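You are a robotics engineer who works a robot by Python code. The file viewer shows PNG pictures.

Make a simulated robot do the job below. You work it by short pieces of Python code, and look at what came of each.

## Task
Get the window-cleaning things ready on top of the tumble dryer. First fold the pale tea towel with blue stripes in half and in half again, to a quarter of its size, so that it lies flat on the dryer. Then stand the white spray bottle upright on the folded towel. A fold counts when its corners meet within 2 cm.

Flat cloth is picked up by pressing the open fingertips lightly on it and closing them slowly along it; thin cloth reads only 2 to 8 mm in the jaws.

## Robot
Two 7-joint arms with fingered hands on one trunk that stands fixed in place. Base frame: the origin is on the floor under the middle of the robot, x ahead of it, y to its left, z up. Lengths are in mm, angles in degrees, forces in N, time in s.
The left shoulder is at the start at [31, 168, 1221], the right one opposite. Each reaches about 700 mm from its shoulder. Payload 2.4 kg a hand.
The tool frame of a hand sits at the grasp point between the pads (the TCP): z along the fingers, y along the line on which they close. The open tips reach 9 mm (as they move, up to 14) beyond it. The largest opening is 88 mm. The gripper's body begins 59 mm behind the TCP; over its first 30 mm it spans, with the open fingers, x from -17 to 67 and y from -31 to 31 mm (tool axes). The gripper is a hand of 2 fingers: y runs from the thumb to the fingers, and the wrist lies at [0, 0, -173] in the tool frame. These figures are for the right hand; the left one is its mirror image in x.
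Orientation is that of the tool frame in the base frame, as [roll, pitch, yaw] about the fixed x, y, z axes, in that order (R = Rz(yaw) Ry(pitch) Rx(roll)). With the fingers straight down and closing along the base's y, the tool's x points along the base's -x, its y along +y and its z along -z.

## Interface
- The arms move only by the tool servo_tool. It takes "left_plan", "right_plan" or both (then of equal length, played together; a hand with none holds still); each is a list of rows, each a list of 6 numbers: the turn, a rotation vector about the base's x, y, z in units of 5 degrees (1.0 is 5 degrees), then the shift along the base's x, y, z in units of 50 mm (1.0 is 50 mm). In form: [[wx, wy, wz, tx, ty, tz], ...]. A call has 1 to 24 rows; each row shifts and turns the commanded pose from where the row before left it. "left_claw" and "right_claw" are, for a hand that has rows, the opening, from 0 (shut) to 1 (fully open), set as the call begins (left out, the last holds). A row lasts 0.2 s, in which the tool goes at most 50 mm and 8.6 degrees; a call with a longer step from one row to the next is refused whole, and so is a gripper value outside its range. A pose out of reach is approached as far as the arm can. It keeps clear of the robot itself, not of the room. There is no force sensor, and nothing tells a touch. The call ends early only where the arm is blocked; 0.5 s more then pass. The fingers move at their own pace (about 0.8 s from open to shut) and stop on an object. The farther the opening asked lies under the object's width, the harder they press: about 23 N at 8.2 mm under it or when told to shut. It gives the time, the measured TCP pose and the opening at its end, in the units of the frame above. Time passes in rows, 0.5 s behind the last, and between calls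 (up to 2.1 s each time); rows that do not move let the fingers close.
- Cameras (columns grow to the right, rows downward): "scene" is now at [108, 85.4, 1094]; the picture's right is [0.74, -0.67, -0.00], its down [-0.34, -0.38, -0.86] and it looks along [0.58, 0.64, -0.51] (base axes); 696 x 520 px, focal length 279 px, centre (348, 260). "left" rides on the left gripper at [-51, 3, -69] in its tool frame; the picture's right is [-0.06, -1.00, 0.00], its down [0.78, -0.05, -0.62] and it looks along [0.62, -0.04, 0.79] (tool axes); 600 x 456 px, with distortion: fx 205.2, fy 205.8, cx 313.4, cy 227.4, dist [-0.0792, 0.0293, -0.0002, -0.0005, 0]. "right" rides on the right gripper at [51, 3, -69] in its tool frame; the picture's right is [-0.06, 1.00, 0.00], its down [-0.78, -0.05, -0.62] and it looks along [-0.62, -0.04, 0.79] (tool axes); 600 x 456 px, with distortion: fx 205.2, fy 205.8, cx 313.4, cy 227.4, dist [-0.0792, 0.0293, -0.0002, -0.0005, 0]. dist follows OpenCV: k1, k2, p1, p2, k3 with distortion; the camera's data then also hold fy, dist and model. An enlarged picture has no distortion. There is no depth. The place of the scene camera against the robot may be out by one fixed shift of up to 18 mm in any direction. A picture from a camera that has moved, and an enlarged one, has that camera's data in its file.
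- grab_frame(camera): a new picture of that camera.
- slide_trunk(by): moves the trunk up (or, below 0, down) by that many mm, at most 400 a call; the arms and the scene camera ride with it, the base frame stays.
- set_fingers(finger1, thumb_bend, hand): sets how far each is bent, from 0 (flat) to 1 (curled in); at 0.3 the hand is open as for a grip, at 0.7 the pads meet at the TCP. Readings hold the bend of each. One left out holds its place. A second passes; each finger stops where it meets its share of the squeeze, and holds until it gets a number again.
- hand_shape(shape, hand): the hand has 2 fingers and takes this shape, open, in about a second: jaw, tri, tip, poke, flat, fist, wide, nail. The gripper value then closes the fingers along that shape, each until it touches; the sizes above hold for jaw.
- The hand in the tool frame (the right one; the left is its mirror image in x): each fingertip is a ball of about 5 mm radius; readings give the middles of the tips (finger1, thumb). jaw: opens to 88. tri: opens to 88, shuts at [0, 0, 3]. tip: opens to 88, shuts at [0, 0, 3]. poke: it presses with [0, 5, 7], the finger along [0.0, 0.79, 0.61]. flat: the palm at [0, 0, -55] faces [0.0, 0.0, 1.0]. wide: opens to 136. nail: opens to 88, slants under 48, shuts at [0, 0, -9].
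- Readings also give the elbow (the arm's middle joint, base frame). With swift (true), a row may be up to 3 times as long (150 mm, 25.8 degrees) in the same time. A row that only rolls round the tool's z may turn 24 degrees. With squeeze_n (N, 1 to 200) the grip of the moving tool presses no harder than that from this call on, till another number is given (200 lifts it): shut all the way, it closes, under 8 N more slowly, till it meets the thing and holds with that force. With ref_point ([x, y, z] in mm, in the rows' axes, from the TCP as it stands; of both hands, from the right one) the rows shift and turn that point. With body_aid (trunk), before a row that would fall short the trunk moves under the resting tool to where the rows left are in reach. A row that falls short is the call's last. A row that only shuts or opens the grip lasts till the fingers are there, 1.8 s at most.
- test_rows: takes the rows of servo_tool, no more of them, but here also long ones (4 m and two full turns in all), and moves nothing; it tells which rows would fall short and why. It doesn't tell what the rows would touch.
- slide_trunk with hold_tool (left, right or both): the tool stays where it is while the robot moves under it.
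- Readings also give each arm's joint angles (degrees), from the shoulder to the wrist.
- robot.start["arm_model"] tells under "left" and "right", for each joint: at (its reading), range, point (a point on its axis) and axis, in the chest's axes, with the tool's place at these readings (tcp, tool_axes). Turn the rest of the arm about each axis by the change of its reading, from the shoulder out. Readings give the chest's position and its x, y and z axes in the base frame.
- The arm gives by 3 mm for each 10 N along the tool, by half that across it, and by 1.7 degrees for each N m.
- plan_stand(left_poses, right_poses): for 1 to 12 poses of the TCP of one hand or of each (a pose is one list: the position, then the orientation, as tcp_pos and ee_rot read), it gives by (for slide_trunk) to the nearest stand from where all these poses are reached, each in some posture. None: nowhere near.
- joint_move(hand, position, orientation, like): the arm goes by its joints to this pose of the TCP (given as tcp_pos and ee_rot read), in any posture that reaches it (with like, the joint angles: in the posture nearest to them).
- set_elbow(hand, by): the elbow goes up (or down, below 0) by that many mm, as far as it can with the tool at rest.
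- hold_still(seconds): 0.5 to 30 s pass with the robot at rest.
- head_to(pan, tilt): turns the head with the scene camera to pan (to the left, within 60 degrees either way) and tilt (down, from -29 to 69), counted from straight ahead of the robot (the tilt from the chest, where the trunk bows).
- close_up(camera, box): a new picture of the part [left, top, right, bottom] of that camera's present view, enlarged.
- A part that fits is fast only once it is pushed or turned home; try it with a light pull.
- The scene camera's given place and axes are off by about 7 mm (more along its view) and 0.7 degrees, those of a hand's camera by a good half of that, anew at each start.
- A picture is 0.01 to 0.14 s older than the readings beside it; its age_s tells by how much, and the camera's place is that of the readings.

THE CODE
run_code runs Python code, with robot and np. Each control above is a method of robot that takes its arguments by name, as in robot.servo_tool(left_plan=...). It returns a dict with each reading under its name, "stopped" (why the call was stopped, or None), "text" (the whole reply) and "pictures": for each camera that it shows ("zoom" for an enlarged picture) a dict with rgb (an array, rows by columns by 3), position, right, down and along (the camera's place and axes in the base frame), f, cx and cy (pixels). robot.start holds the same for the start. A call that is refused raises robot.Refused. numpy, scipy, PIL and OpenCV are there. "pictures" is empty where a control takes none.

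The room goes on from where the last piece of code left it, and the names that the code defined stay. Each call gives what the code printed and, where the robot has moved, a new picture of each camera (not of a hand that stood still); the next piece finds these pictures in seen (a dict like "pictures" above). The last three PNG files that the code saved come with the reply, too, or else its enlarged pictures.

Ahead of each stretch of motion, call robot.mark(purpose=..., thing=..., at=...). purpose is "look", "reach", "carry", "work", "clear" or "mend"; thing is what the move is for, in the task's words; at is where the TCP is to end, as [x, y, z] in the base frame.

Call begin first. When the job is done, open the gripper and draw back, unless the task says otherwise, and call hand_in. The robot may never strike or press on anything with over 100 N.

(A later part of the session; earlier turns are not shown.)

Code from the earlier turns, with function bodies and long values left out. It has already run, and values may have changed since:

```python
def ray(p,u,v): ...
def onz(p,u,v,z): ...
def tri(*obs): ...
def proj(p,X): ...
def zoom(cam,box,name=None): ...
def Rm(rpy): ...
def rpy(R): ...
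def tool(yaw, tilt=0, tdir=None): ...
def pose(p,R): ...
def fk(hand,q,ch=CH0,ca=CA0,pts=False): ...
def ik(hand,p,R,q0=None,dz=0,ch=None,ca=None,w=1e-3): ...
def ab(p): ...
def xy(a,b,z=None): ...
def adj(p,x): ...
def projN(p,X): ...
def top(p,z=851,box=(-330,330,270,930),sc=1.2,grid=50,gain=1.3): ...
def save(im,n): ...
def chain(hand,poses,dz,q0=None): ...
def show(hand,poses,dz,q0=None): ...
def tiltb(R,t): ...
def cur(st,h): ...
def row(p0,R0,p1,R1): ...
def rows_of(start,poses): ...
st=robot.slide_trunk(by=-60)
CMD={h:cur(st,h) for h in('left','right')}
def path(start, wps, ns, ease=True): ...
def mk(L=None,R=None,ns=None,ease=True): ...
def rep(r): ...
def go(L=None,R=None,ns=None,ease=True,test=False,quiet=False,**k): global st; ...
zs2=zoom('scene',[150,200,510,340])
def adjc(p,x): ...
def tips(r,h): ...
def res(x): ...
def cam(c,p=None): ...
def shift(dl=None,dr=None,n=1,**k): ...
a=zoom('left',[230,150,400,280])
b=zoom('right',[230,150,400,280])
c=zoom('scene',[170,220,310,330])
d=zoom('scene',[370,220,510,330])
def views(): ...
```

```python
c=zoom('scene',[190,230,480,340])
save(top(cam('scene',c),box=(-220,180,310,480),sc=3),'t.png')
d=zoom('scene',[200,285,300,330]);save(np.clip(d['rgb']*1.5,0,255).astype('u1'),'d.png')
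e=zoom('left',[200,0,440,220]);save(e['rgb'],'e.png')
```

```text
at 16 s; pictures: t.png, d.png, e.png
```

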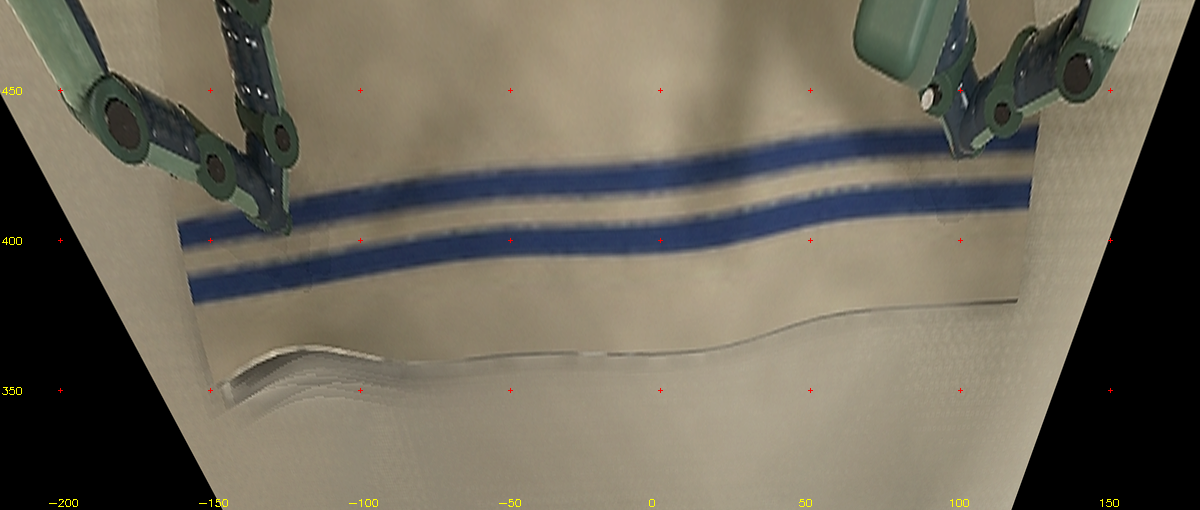

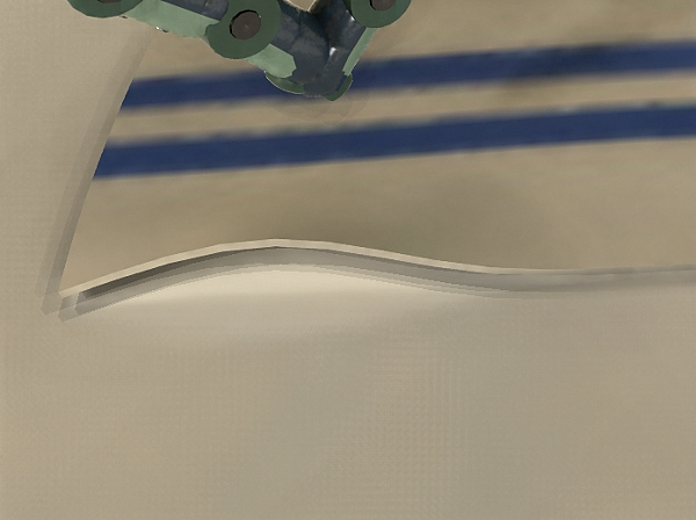

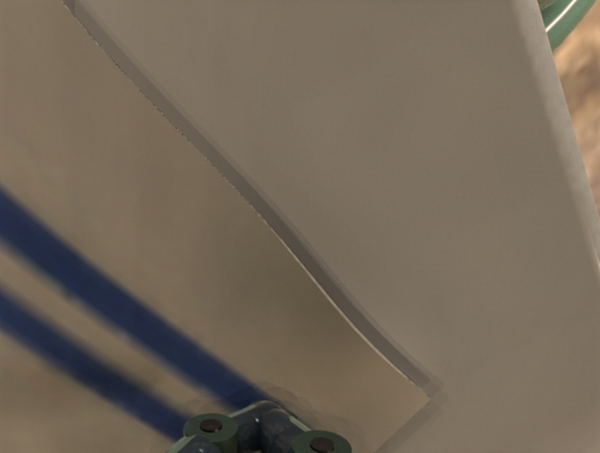

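```python
c=zoom('scene',[150,170,510,340])
A=top(cam('scene',zs2),box=(-240,170,310,830),sc=1.5);B=top(cam('scene',c),box=(-240,170,310,830),sc=1.5)
save(np.hstack([A,B]),'t.png')
```

```text
at 18 s; pictures: t.png
```

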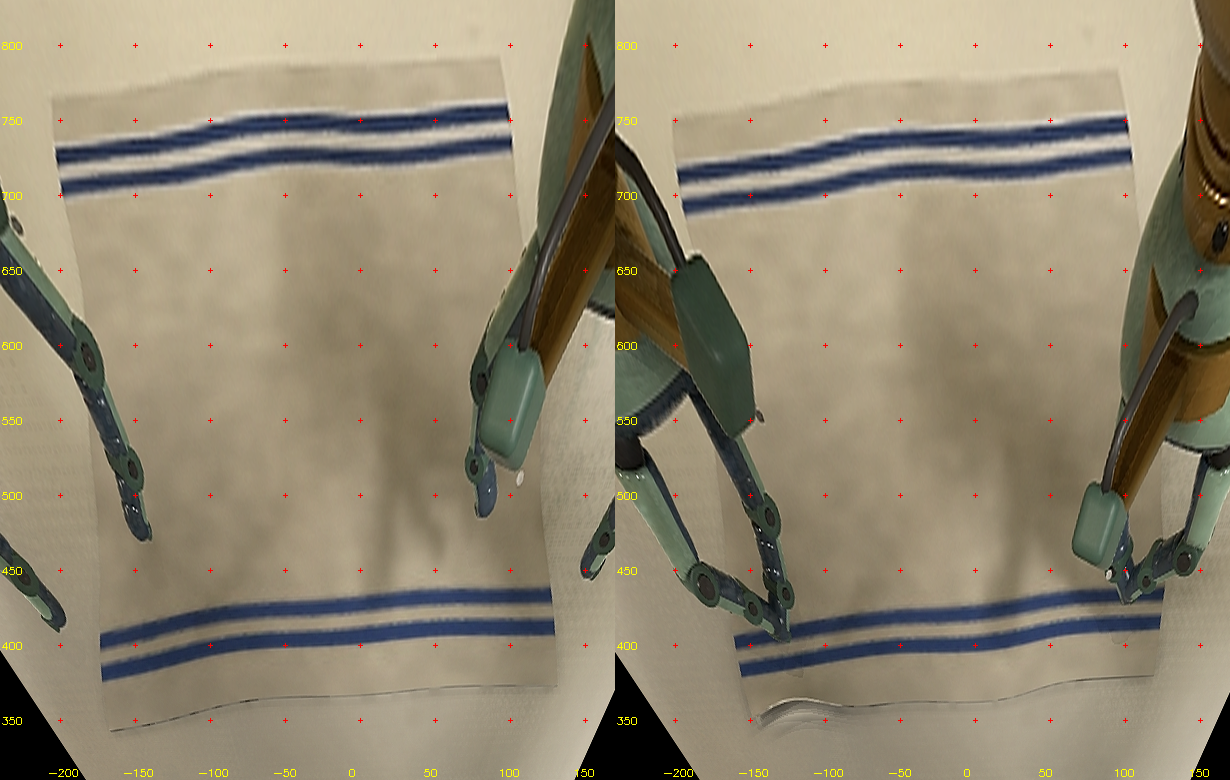

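```python
RL=tool(-127);RR=tool(51,20)
OL=xy(0.5,-2.8,0);OR=xy(0.5,-1.2,0)   # measured minus commanded
GL=xy(-110,364.5,0)-OL;GR=xy(78,384,0)-OR
robot.mark(purpose='mend',thing='near corners of the tea towel, new pinch',at=list(GL+[0,0,857]))
go(L=[(GL+[0,0,874],RL),(GL+[0,0,857.3],RL)],R=[(GR+[0,0,874],RR),(GR+[0,0,857.3],RR)],ns=[6,3],left_claw=.66,right_claw=.66,squeeze_n=15)
views()
```

```text
left ab [-110.5  364.7  859.2] d [ 0.  -2.6  1.9] drot [ 0.  -0.1 -0.1] w 56.3 tips [[0.9, 33.7, 2.8], [-0.5, -34.4, 3.1]] elb [-326.  235. 1051.] q [-48.  54.  33. 134.  58. -88. -17.]
right ab [ 78.3 384.  858.9] d [ 0.8 -1.2  1.6] drot [ 0.2  0.3 -0.2] w 54.9 tips [[0.4, 33.7, 2.7], [-0.1, -34.8, 2.7]] elb [ 253.  143. 1079.] q [  76.  -14. -102.   76.   60.  -64.  -42.]
t 20.0 stopped None chest [17.5, 1.6, 1163.1]
at 20 s; pictures: scene, right, left, h.png, s.png
```

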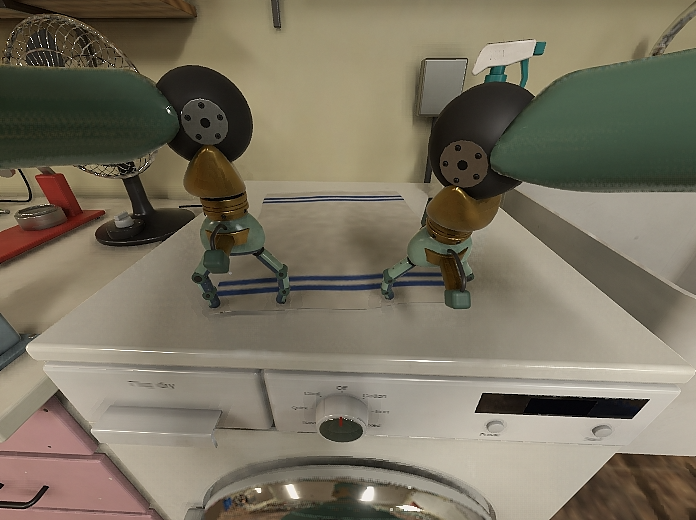

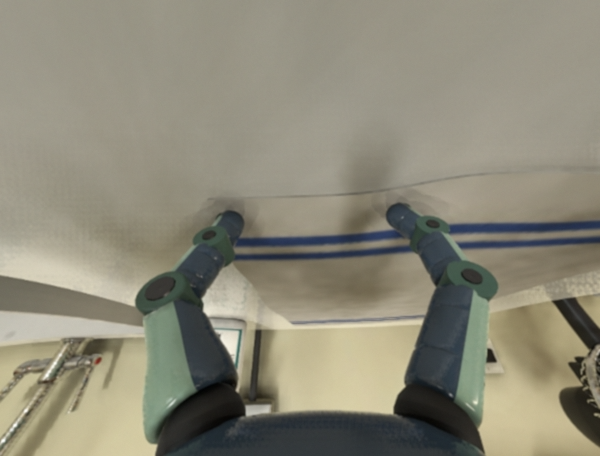

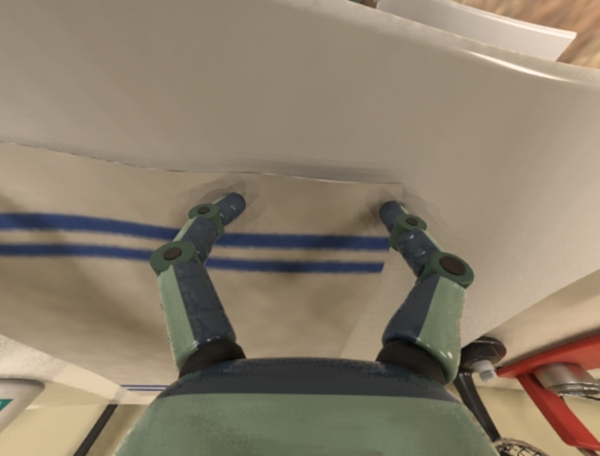

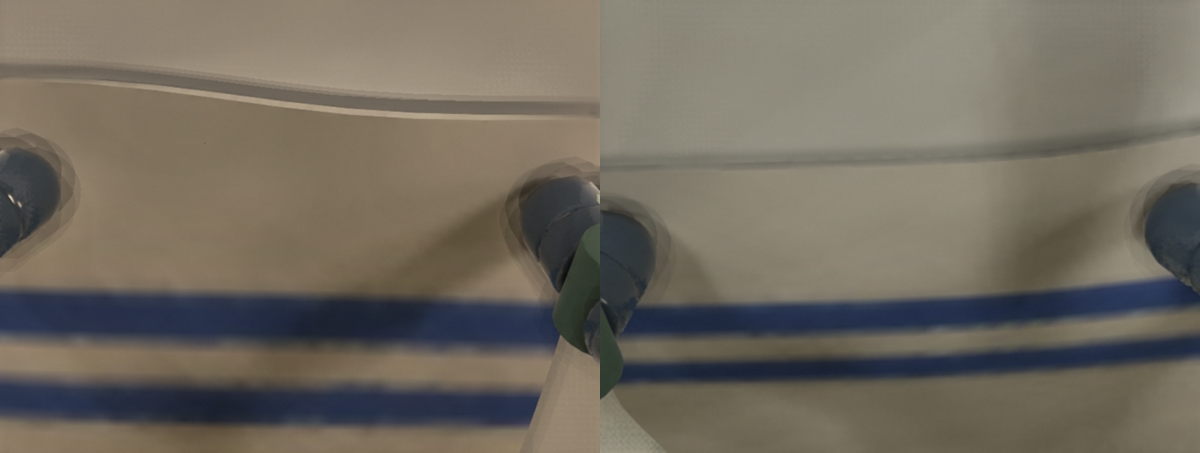

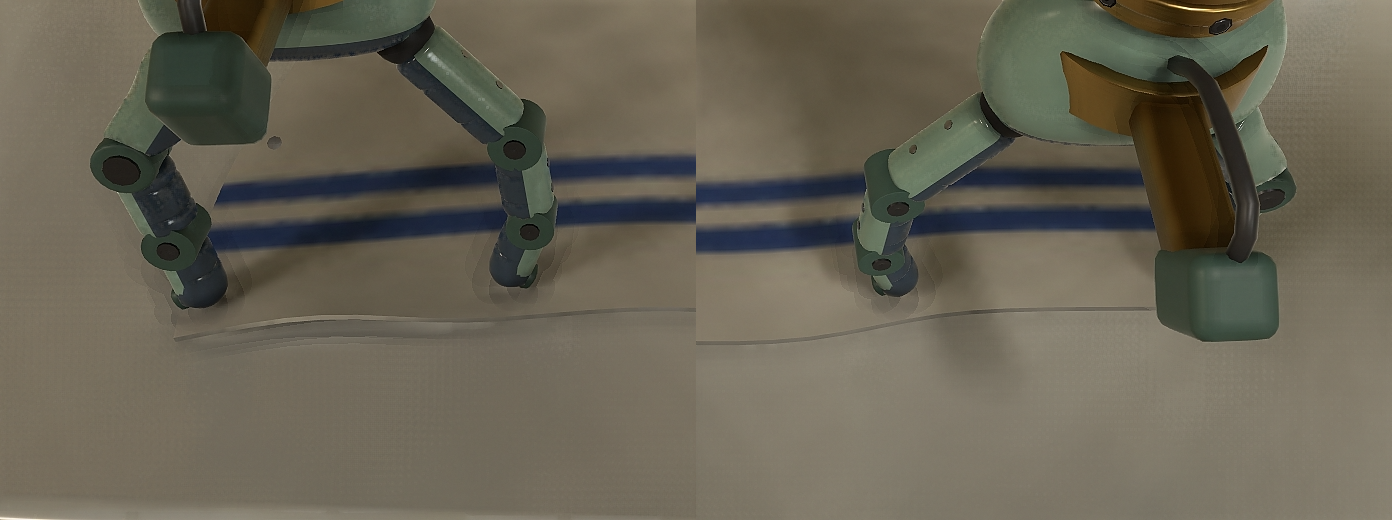

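```python
dl=np.array([np.cos(np.radians(8)),np.sin(np.radians(8)),0]);dr=-np.array([np.cos(np.radians(6)),np.sin(np.radians(6)),0])
for c in(.51,.36,.21):
    shift(dl*6.5,dr*6.5,left_claw=c,right_claw=c,squeeze_n=12)
views()
```

```text
left ab [-104.   366.1  859.8] d [ 0.  -2.1  2.5] drot [-0.1 -0.1 -0.1] w 49.9 tips [[0.0, 28.8, 3.4], [0.7, -31.6, 2.7]] elb [-324.  245. 1055.] q [-47.  56.  32. 134.  58. -88. -16.]
right ab [ 70.3 382.4 857.3] d [-0.7 -2.1  0. ] drot [-0.   0.3 -0.1] w 25.3 tips [[0.1, 8.7, -1.4], [-0.4, -15.3, -0.7]] elb [ 246.  143. 1077.] q [  76.  -15. -103.   76.   60.  -65.  -41.]
t 20.7 stopped None chest [17.8, 1.9, 1162.8]
left ab [-95.9 365.4 857.2] d [ 1.7 -3.7 -0.1] drot [0. 0. 0.] w 17.3 tips [[-0.2, 5.8, 1.3], [0.6, -12.1, 0.5]] elb [-319.  248. 1053.] q [-45.  57.  29. 134.  58. -88. -14.]
right ab [ 65.3 383.7 858.7] d [ 0.7 -0.1  1.4] drot [0.1 0.3 0. ] w 25.8 tips [[-0.8, 15.5, 1.6], [0.1, -17.2, 2.3]] elb [ 241.  145. 1076.] q [  76.  -16. -102.   76.   60.  -65.  -41.]
t 21.5 stopped None chest [17.9, 2.1, 1162.9]
left ab [-90.9 366.5 860.4] d [ 0.3 -3.5  3.1] drot [-0.   0.1  0.1] w 20.9 tips [[0.2, 15.5, 3.5], [-0.4, -18.4, 3.4]] elb [-315.  253. 1054.] q [-43.  58.  27. 134.  58. -89. -12.]
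right ab [ 58.1 382.9 860.5] d [-0.1 -0.3  3.2] drot [-0.   0.1  0. ] w 23.6 tips [[0.3, 14.4, 2.7], [-0.2, -18.8, 3.0]] elb [ 240.  148. 1078.] q [  76.  -17. -103.   76.   59.  -66.  -40.]
t 22.4 stopped None chest [17.6, 1.8, 1162.9]
at 23 s; pictures: scene, right, left, h.png, s.png
```

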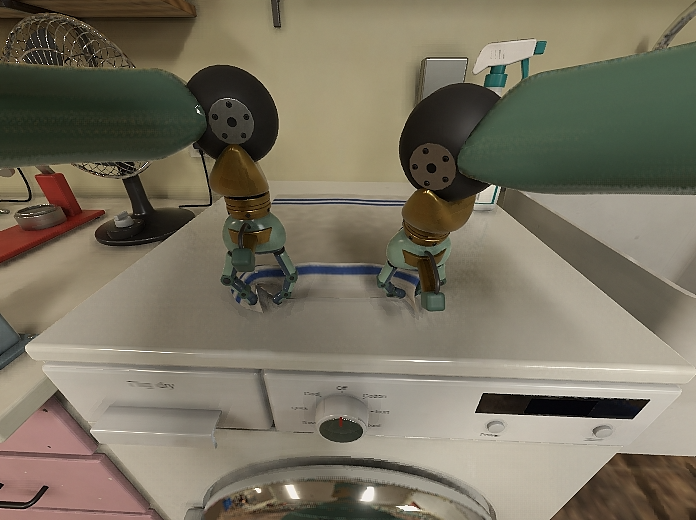

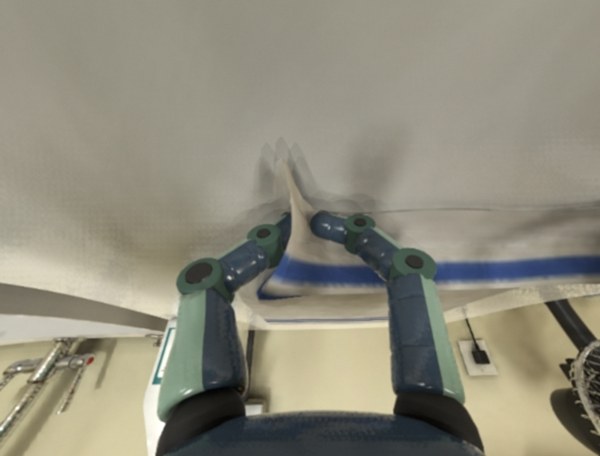

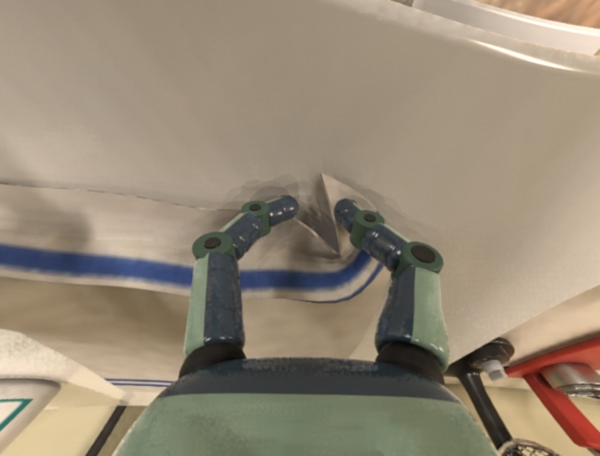

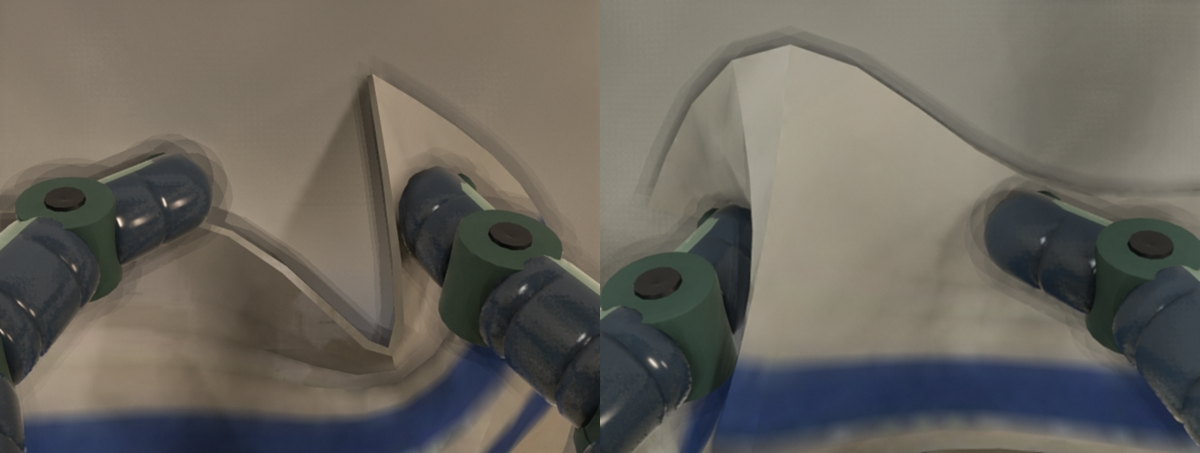

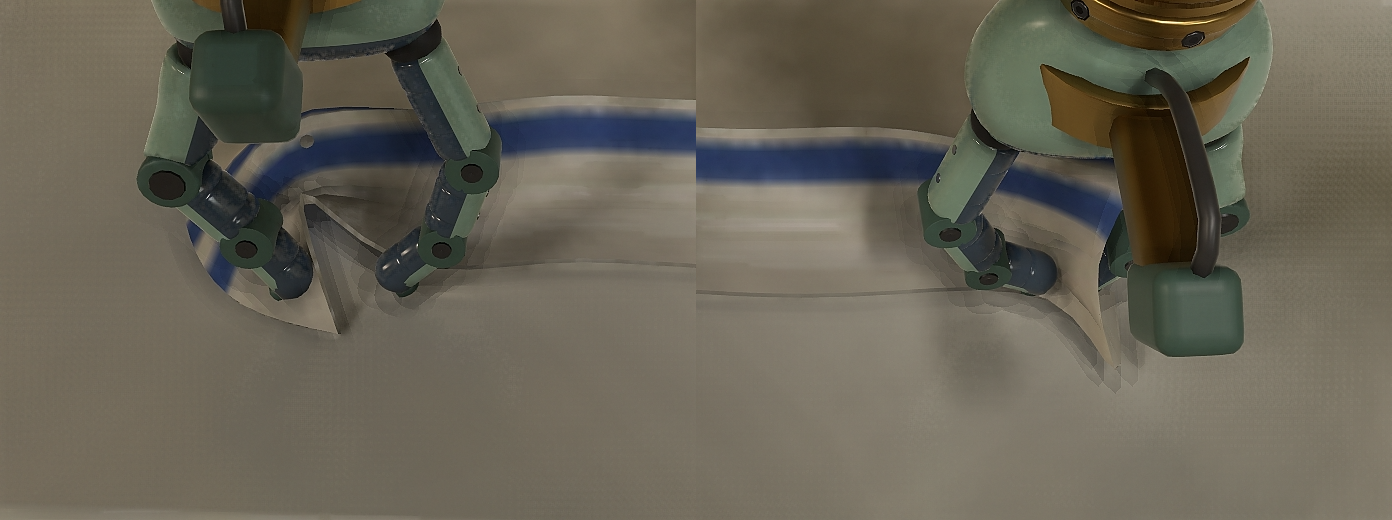

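```python
def views():
    global V
    V={}
    V['l']=cam('left',zoom('left',[230,150,400,280]));V['r']=cam('right',zoom('right',[230,150,400,280]))
    save(np.hstack([V['l']['rgb'],V['r']['rgb']]),'h.png')
    for h in('left','right'):
        u,v=proj(cam('scene'),cur(st,h)[0]);u=int(np.clip(u,70,626));v=int(np.clip(v,55,465))
        V['s'+h[0]]=cam('scene',zoom('scene',[u-70,v-55,u+70,v+55]))
    save(np.hstack([V['sl']['rgb'],V['sr']['rgb']]),'s.png')
views()
def T(*o):
    x,e=tri(*o);return ab(x),e
print('L peak',T((V['l'],390,355),(V['sl'],305,195)),'L corner',T((V['l'],372,75),(V['sl'],338,333)))
print('R point',T((V['r'],190,45),(V['sr'],415,372)))
print([ab(t) for h in('left','right') for t in tips(st,h)])
```

```text
L peak (array([-103.3,  375.9,  871.9]), [0.7, 0.7]) L corner (array([-93.2, 350.2, 853.2]), [3.0, 3.0])
R point (array([ 68.7, 358.1, 851.4]), [1.7, 1.7])
[array([-75.6, 368.9, 856.9]), array([-109. ,  363.5,  857. ]), array([ 43.7, 382. , 857.9]), array([ 76.6, 386.1, 857.7])]
at 23 s; pictures: h.png, s.png
```

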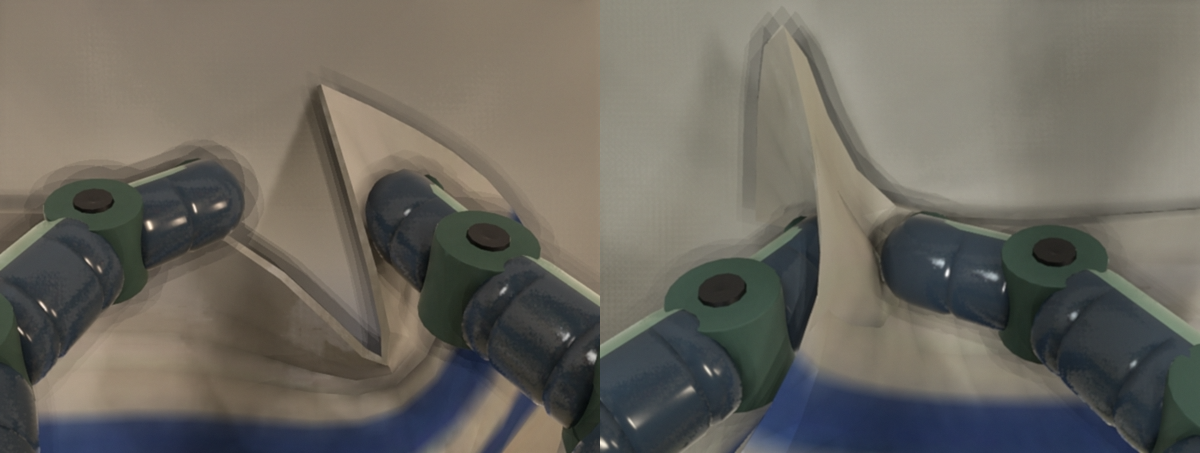

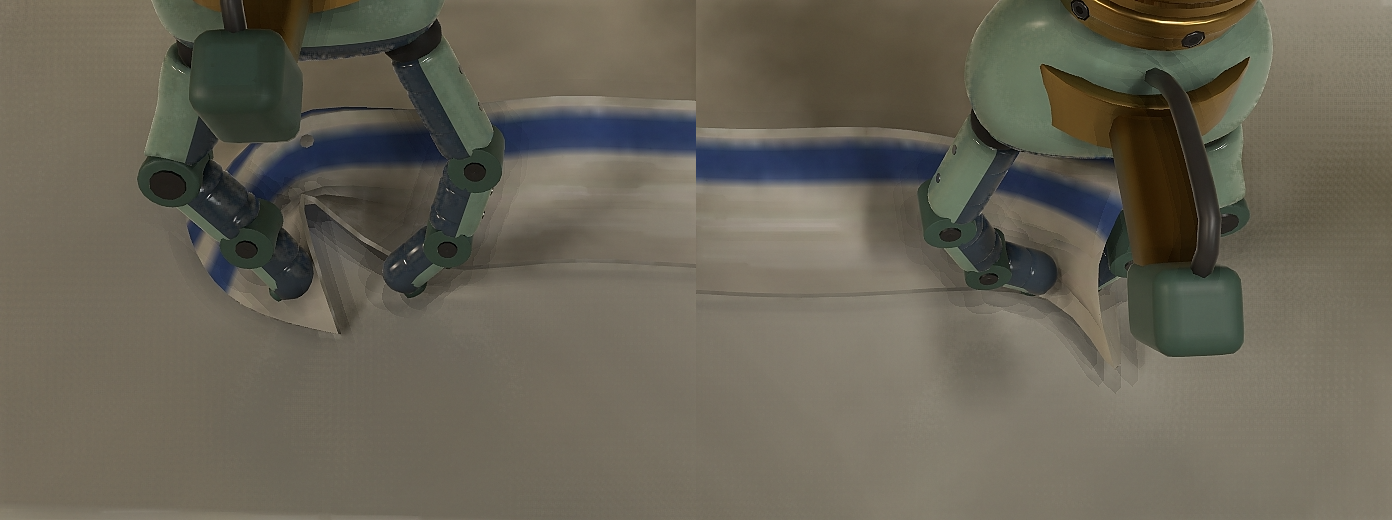

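```python
shift((-2,1,.5),(0,1,.5),n=2,left_claw=0,right_claw=0,squeeze_n=12)
st=robot.hold_still(seconds=.5);rep(st)
views()
```

```text
left ab [-92.9 368.7 859.6] d [ 0.3 -2.3  1.8] drot [-0.1  0.1  0. ] w 2.8 tips [[0.6, 6.4, 5.0], [-0.5, -5.9, 3.3]] elb [-316.  252. 1054.] q [-44.  58.  28. 134.  58. -89. -13.]
right ab [ 59.  383.7 858.6] d [ 0.9 -0.5  0.8] drot [0.  0.2 0.1] w 10.1 tips [[0.2, 3.7, -0.5], [-0.2, -8.1, 0.2]] elb [ 238.  151. 1077.] q [  76.  -17. -103.   76.   59.  -65.  -40.]
t 23.9 stopped None chest [17.9, 2.1, 1162.8]
left ab [-91.6 368.  860.2] d [ 1.5 -3.   2.4] drot [-0.1 -0.1 -0.1] w 0.0 tips [[0.7, 6.0, 5.6], [0.2, -4.6, 3.2]] elb [-316.  252. 1054.] q [-44.  58.  28. 134.  59. -89. -13.]
right ab [ 59.  383.7 858.6] d [ 0.9 -0.5  0.8] drot [-0.   0.1  0. ] w 10.1 tips [[0.5, 3.2, 0.7], [-0.2, -8.1, 0.2]] elb [ 238.  151. 1077.] q [  76.  -17. -103.   76.   59.  -65.  -40.]
t 24.4 stopped None chest [18.0, 1.8, 1162.8]
at 25 s; pictures: scene, left, h.png, s.png
```

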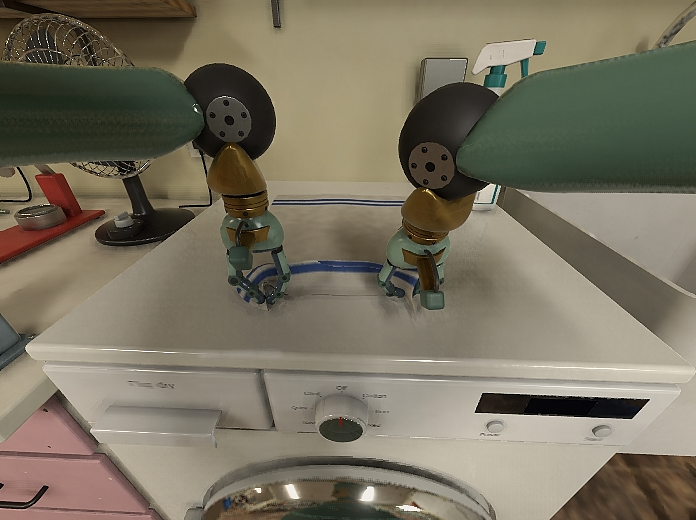

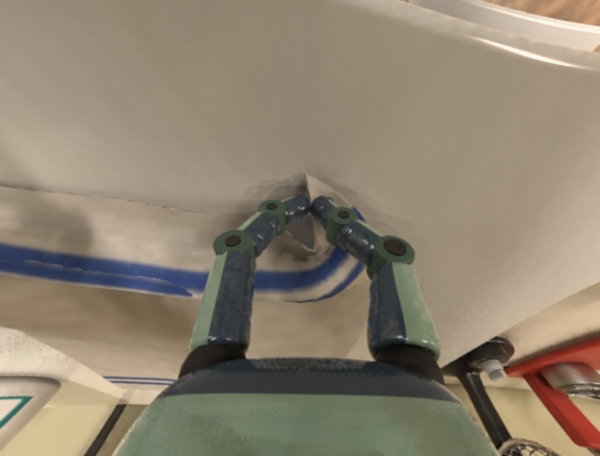

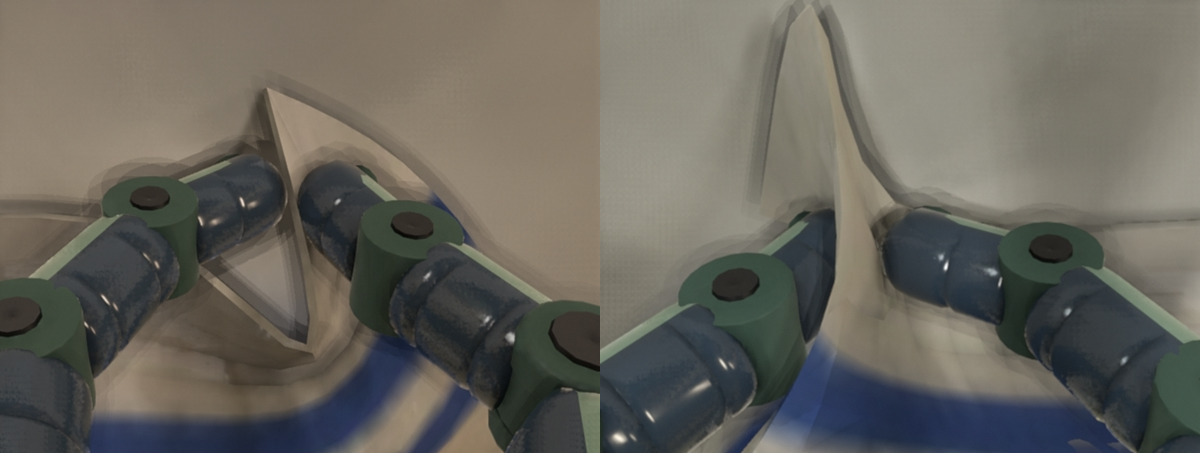

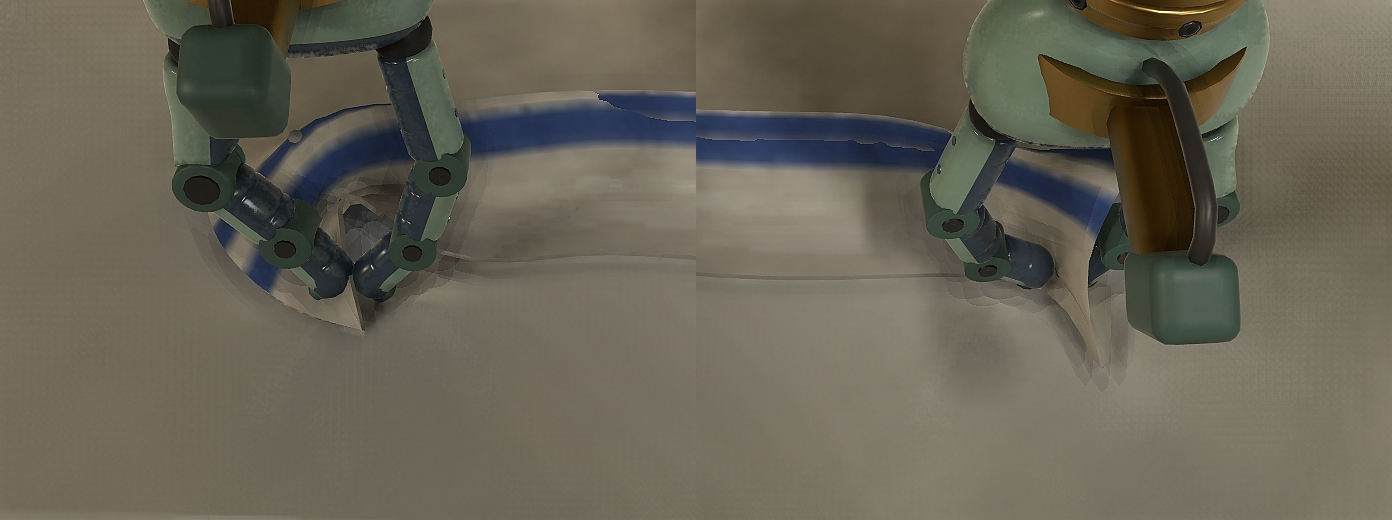

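```python
robot.mark(purpose='work',thing='tea towel, first fold',at=list(CMD['left'][0]+[0,0,22]))
shift((0,0,22),(0,0,22),n=4,ease=False)
views()
```

```text
left ab [-93.8 369.  880.8] d [-0.6 -2.   1. ] drot [-0.1 -0.1 -0.1] w 0.0 tips [[-0.2, 4.3, 3.2], [-0.1, -1.8, 1.6]] elb [-318.  253. 1051.] q [-44.  58.  33. 136.  62. -92. -13.]
right ab [ 59.3 383.4 879. ] d [ 1.1 -0.8 -0.8] drot [0.  0.2 0.1] w 7.8 tips [[0.5, 3.2, 0.7], [0.0, -7.3, 2.4]] elb [ 243.  146. 1087.] q [  78.  -16. -100.   78.   61.  -68.  -40.]
t 25.9 stopped None chest [18.8, 3.1, 1162.9]
at 26 s; pictures: scene, right, left, h.png, s.png
```

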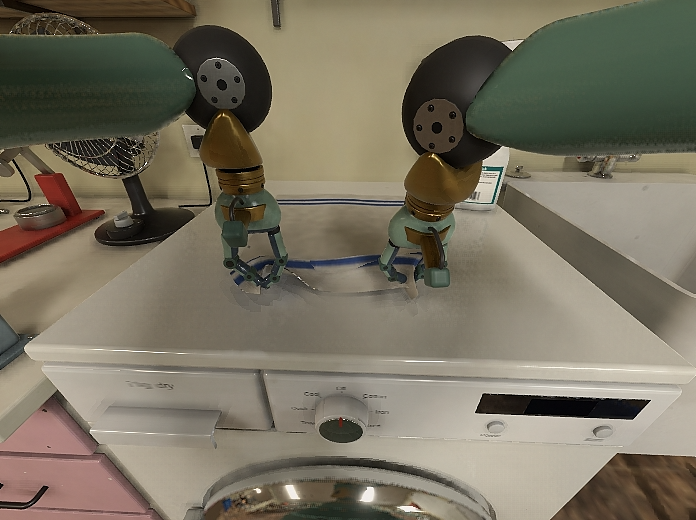

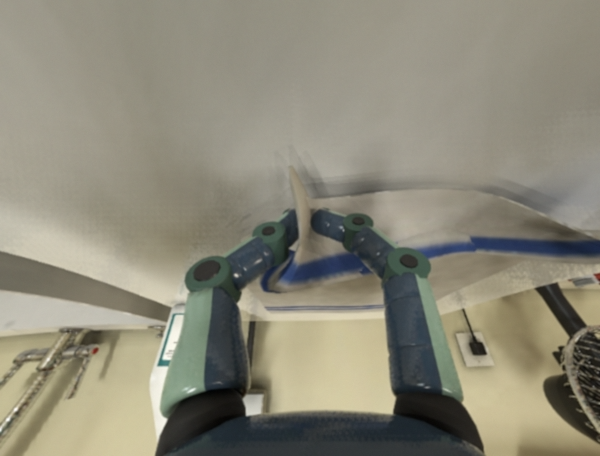

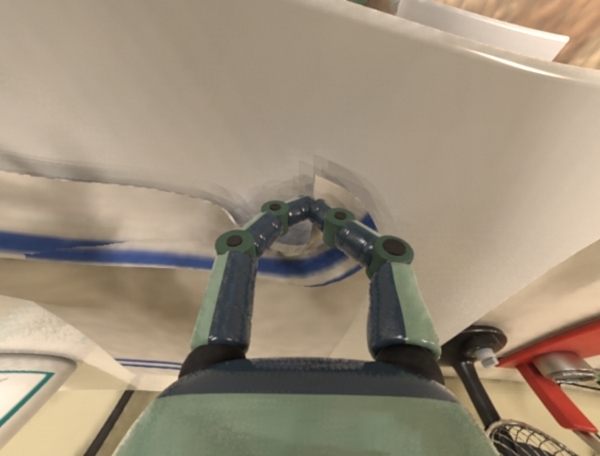

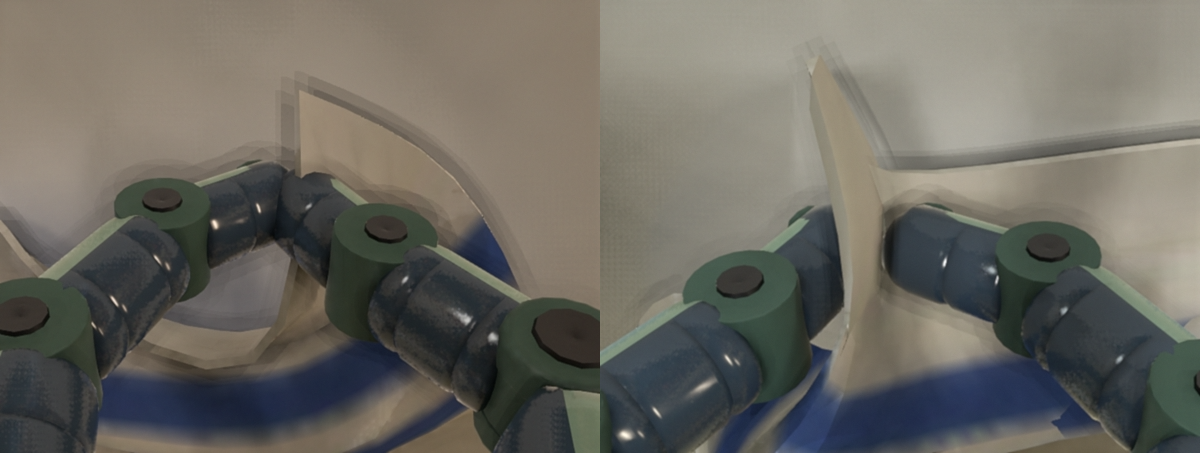

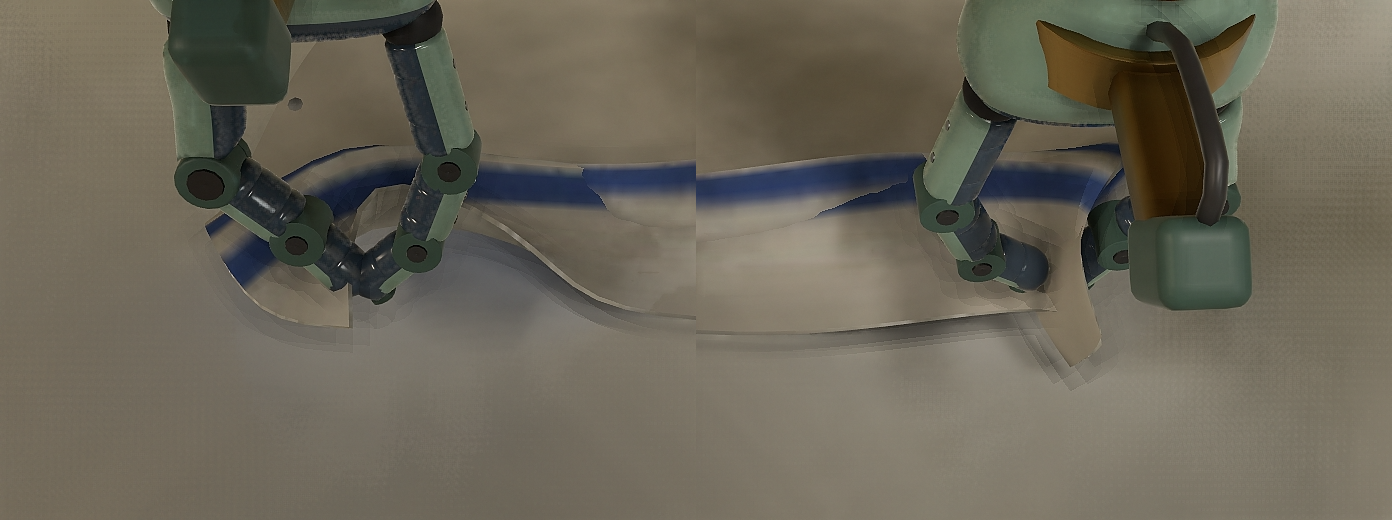

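```python
print('L corner',T((V['l'],300,92),(V['sl'],348,326)))
print('R point',T((V['r'],220,57),(V['sr'],376,365)))
print([ab(t) for h in('left','right') for t in tips(st,h)])
c=zoom('scene',[200,185,460,330]);save(np.clip(c['rgb']*1.4,0,255).astype('u1'),'d.png')
e=zoom('left',[280,185,350,238]);f=zoom('right',[270,185,340,238]);save(np.hstack([e['rgb'],f['rgb']]),'e.png')
g=zoom('scene',[235,260,295,305]);save(np.clip(g['rgb']*1.4,0,255).astype('u1'),'g.png')
```

```text
L corner (array([-91. , 355.5, 874.1]), [0.1, 0.1])
R point (array([ 65.4, 369.3, 861.1]), [0.3, 0.3])
[array([-89.5, 369.4, 877.6]), array([-95.5, 368.6, 879.2]), array([ 56.1, 382.8, 878.2]), array([ 66.4, 385. , 876.7])]
at 26 s; pictures: d.png, e.png, g.png
```

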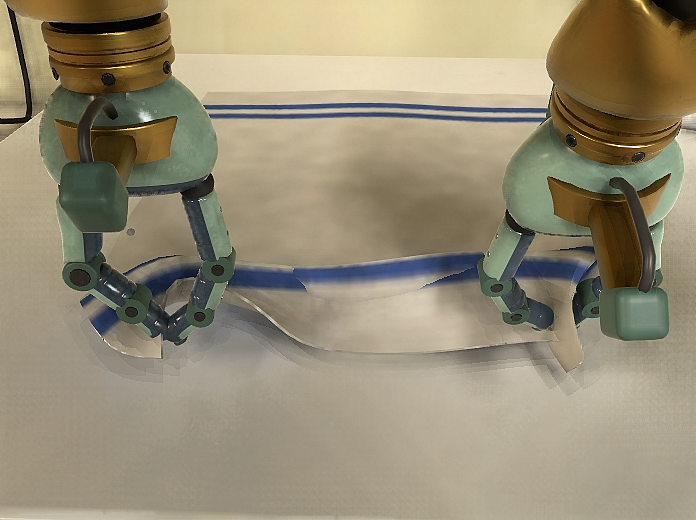

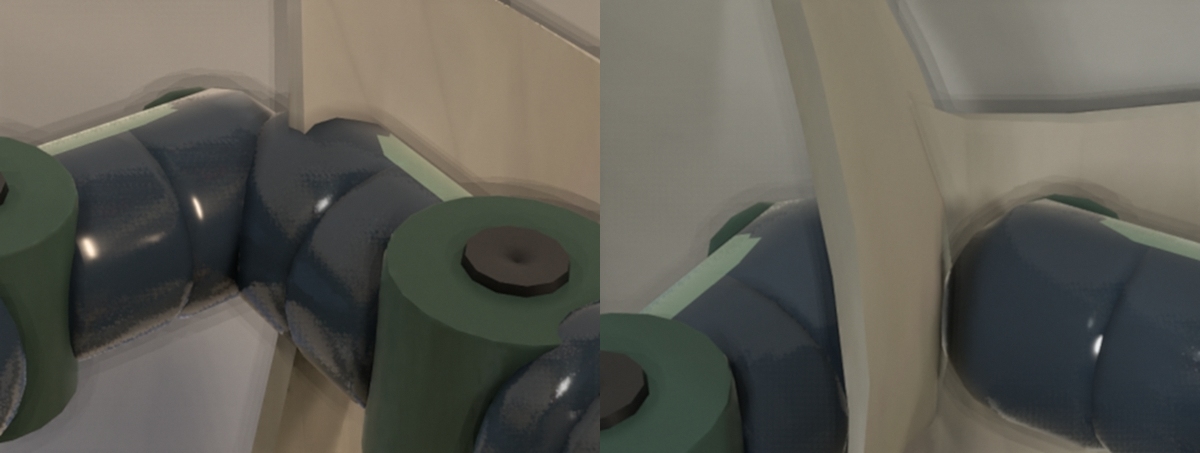

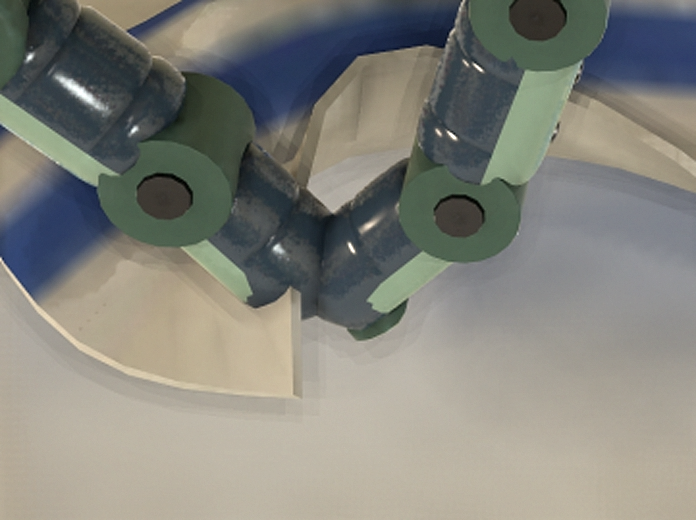

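```python
def tst(h,ps):
    return robot.test_rows(**{h+'_plan':rows_of(CMD[h],ps)})['text'].split('\n')[0]
for yw in(-180,-215):
  for tl,td in((30,0),(25,20),(35,-20),(25,45)):
    ps=[(xy(-75,385,980),tool((-127+yw)/2-15,tl*.3,td)),(xy(-45,385,1150),tool(yw,tl*.8,td)),(xy(-40,345,1290),tool(yw,tl,td)),(xy(-40,545,1060),tool(yw,tl,td)),(xy(-40,440,960),tool(yw,tl*.7,td)),(xy(-40,345,868),tool(yw,10,td))]
    print(yw,tl,td,tst('left',ps))
for tl in(45,55):
    ps=[(xy(150,390,975),tool(48,20)),(xy(190,385,1135),tool(45,25)),(xy(195,345,1270),tool(45,30)),(xy(195,545,1045),tool(45,tl)),(xy(195,445,950),tool(45,35)),(xy(195,360,865),tool(45,20))]
    print(tl,tst('right',ps))
```

```text
-180 30 0 left hand would fall short: row 2 (row 2: joint 4 at its end (1 is at the shoulder); short by 151.0 mm and 16.0 degrees; another posture of the arm reaches the last pose; with body_aid the robot looks for a place from which the rows are in reach)
-180 25 20 left hand would fall short: row 2, 3, 4, 6 (row 2: joint 4 at its end (1 is at the shoulder); short by 162.0 mm and 16.0 degrees; the last pose is in reach with the trunk moved by 50.0 mm; with body_aid the robot looks for a place from which the rows are in reach)
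-180 35 -20 every row is in reach
-180 25 45 left hand would fall short: row 2, 3, 4, 6 (row 2: joint 4 at its end (1 is at the shoulder); short by 162.0 mm and 16.0 degrees; the last pose is in reach with the trunk moved by 50.0 mm; with body_aid the robot looks for a place from which the rows are in reach)
-215 30 0 left hand would fall short: row 2 (row 2: joint 4 at its end (1 is at the shoulder); short by 128.0 mm and 24.0 degrees; another posture of the arm reaches the last pose; with body_aid the robot looks for a place from which the rows are in reach)
-215 25 20 left hand would fall short: row 2, 3, 4, 6 (row 2: joint 4 at its end (1 is at the shoulder); short by 140.0 mm and 26.0 degrees; the last pose is in reach with the trunk moved by 50.0 mm; with body_aid the robot looks for a place from which the rows are in reach)
-215 35 -20 every row is in reach
-215 25 45 left hand would fall short: row 2, 3, 4, 6 (row 2: joint 4 at its end (1 is at the shoulder); short by 162.0 mm and 30.0 degrees; the last pose is in reach with the trunk moved by 50.0 mm; with body_aid the robot looks for a place from which the rows are in reach)
45 right hand would fall short: row 4 (row 4: joint 2 at its end (1 is at the shoulder); short by 5.0 mm and 0.0 degrees; another posture of the arm reaches the last pose; with body_aid the robot looks for a place from which the rows are in reach)
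55 every row is in reach
at 26 s; pictures: scene
```

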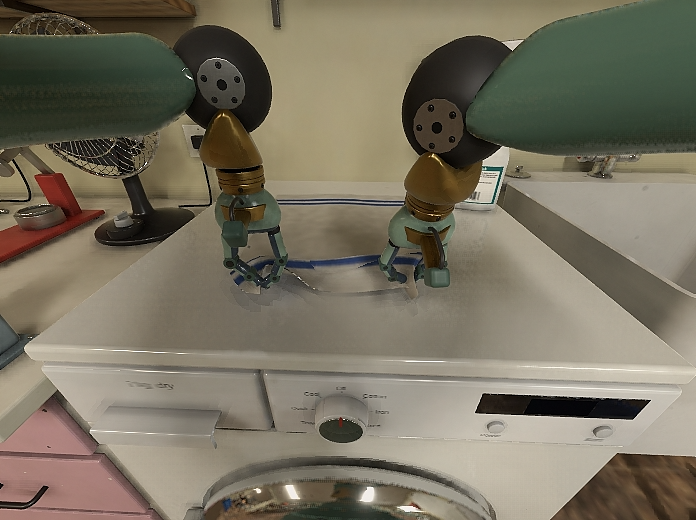

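```python
robot.mark(purpose='work',thing='tea towel, first fold',at=list(xy(-75,385,985)))
go(L=[(xy(-75,388,985),tool(-165,12,-20))],R=[(xy(140,392,975),tool(48,20))],ns=[8])
c=zoom('scene',[180,90,560,340]);save(np.clip(c['rgb']*1.3,0,255).astype('u1'),'d.png')
```

```text
left ab [-74.2 384.9 986.1] d [ 0.8 -3.1  1.1] drot [-0.2 -0.1 -0. ] w 0.0 tips [[-0.6, 3.8, 3.9], [0.5, -1.3, 2.7]] elb [-320.  266. 1063.] q [ -42.   59.   59.  142.   82. -100.  -50.]
right ab [139.4 391.1 974.6] d [-0.6 -0.9 -0.4] drot [0.2 0.6 0.1] w 7.7 tips [[0.5, 3.8, 0.7], [0.0, -7.3, 2.4]] elb [ 299.  131. 1143.] q [ 90.  -5. -90.  85.  73. -75. -47.]
t 28.0 stopped None chest [20.0, 2.2, 1160.2]
at 28 s; pictures: scene, right, left, d.png
```

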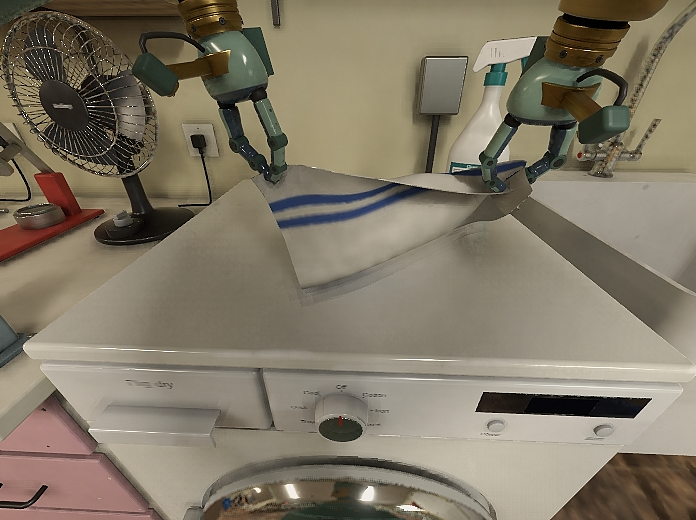

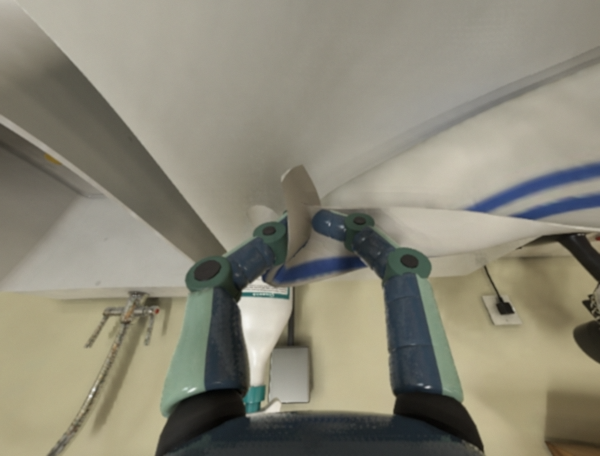

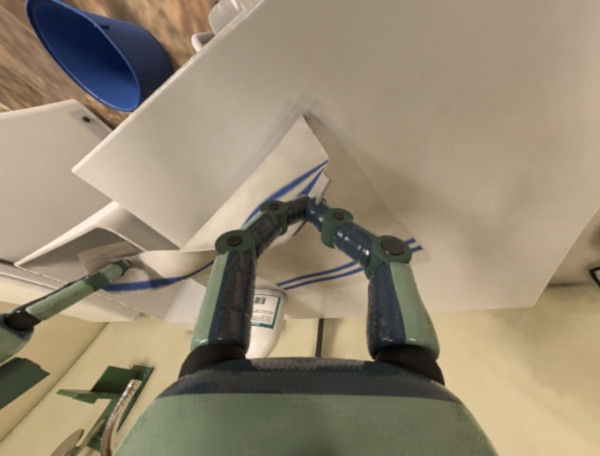

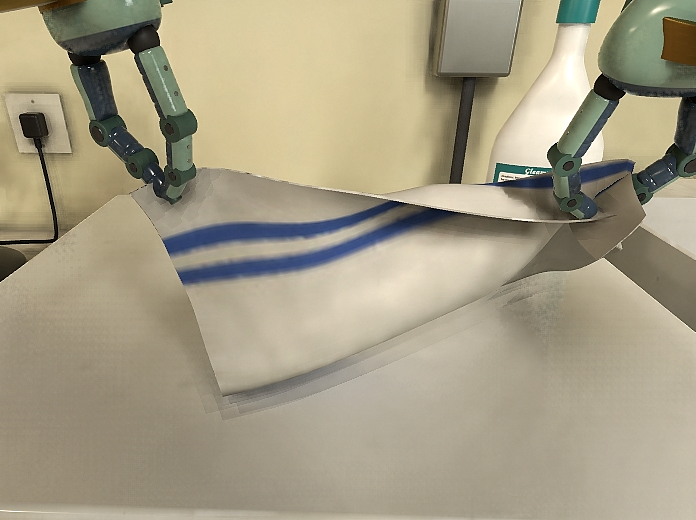

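```python
robot.mark(purpose='work',thing='tea towel, first fold',at=list(xy(-35,355,1285)))
r=go(L=[(xy(-42,390,1120),tool(-185,28,-25)),(xy(-35,355,1285),tool(-200,35,-20))],R=[(xy(183,392,1110),tool(46,18)),(xy(195,355,1270),tool(45,20))],ns=[7,8])
c=zoom('scene',[150,0,600,340]);save(np.clip(c['rgb']*1.3,0,255).astype('u1'),'d.png')
```

```text
left ab [ -33.6  353.1 1282.1] d [ 1.4 -1.9 -2.9] drot [ 0.   0.3 -0.4] w 0.0 tips [[0.3, 6.4, 5.1], [0.4, 0.7, 0.6]] elb [-265.  349. 1220.] q [ -11.   98.   85.  119.  124. -110.  -60.]
right ab [ 193.4  354.6 1270.4] d [-1.6 -0.4  0.4] drot [0.3 0.4 0.7] w 7.0 tips [[0.3, 8.4, 3.2], [-0.6, -5.6, 0.9]] elb [ 281.   98. 1296.] q [ 122.   -3.  -65.   62.   97. -104.  -63.]
t 31.6 stopped None chest [20.1, 2.1, 1160.6]
at 32 s; pictures: scene, right, left, d.png
```

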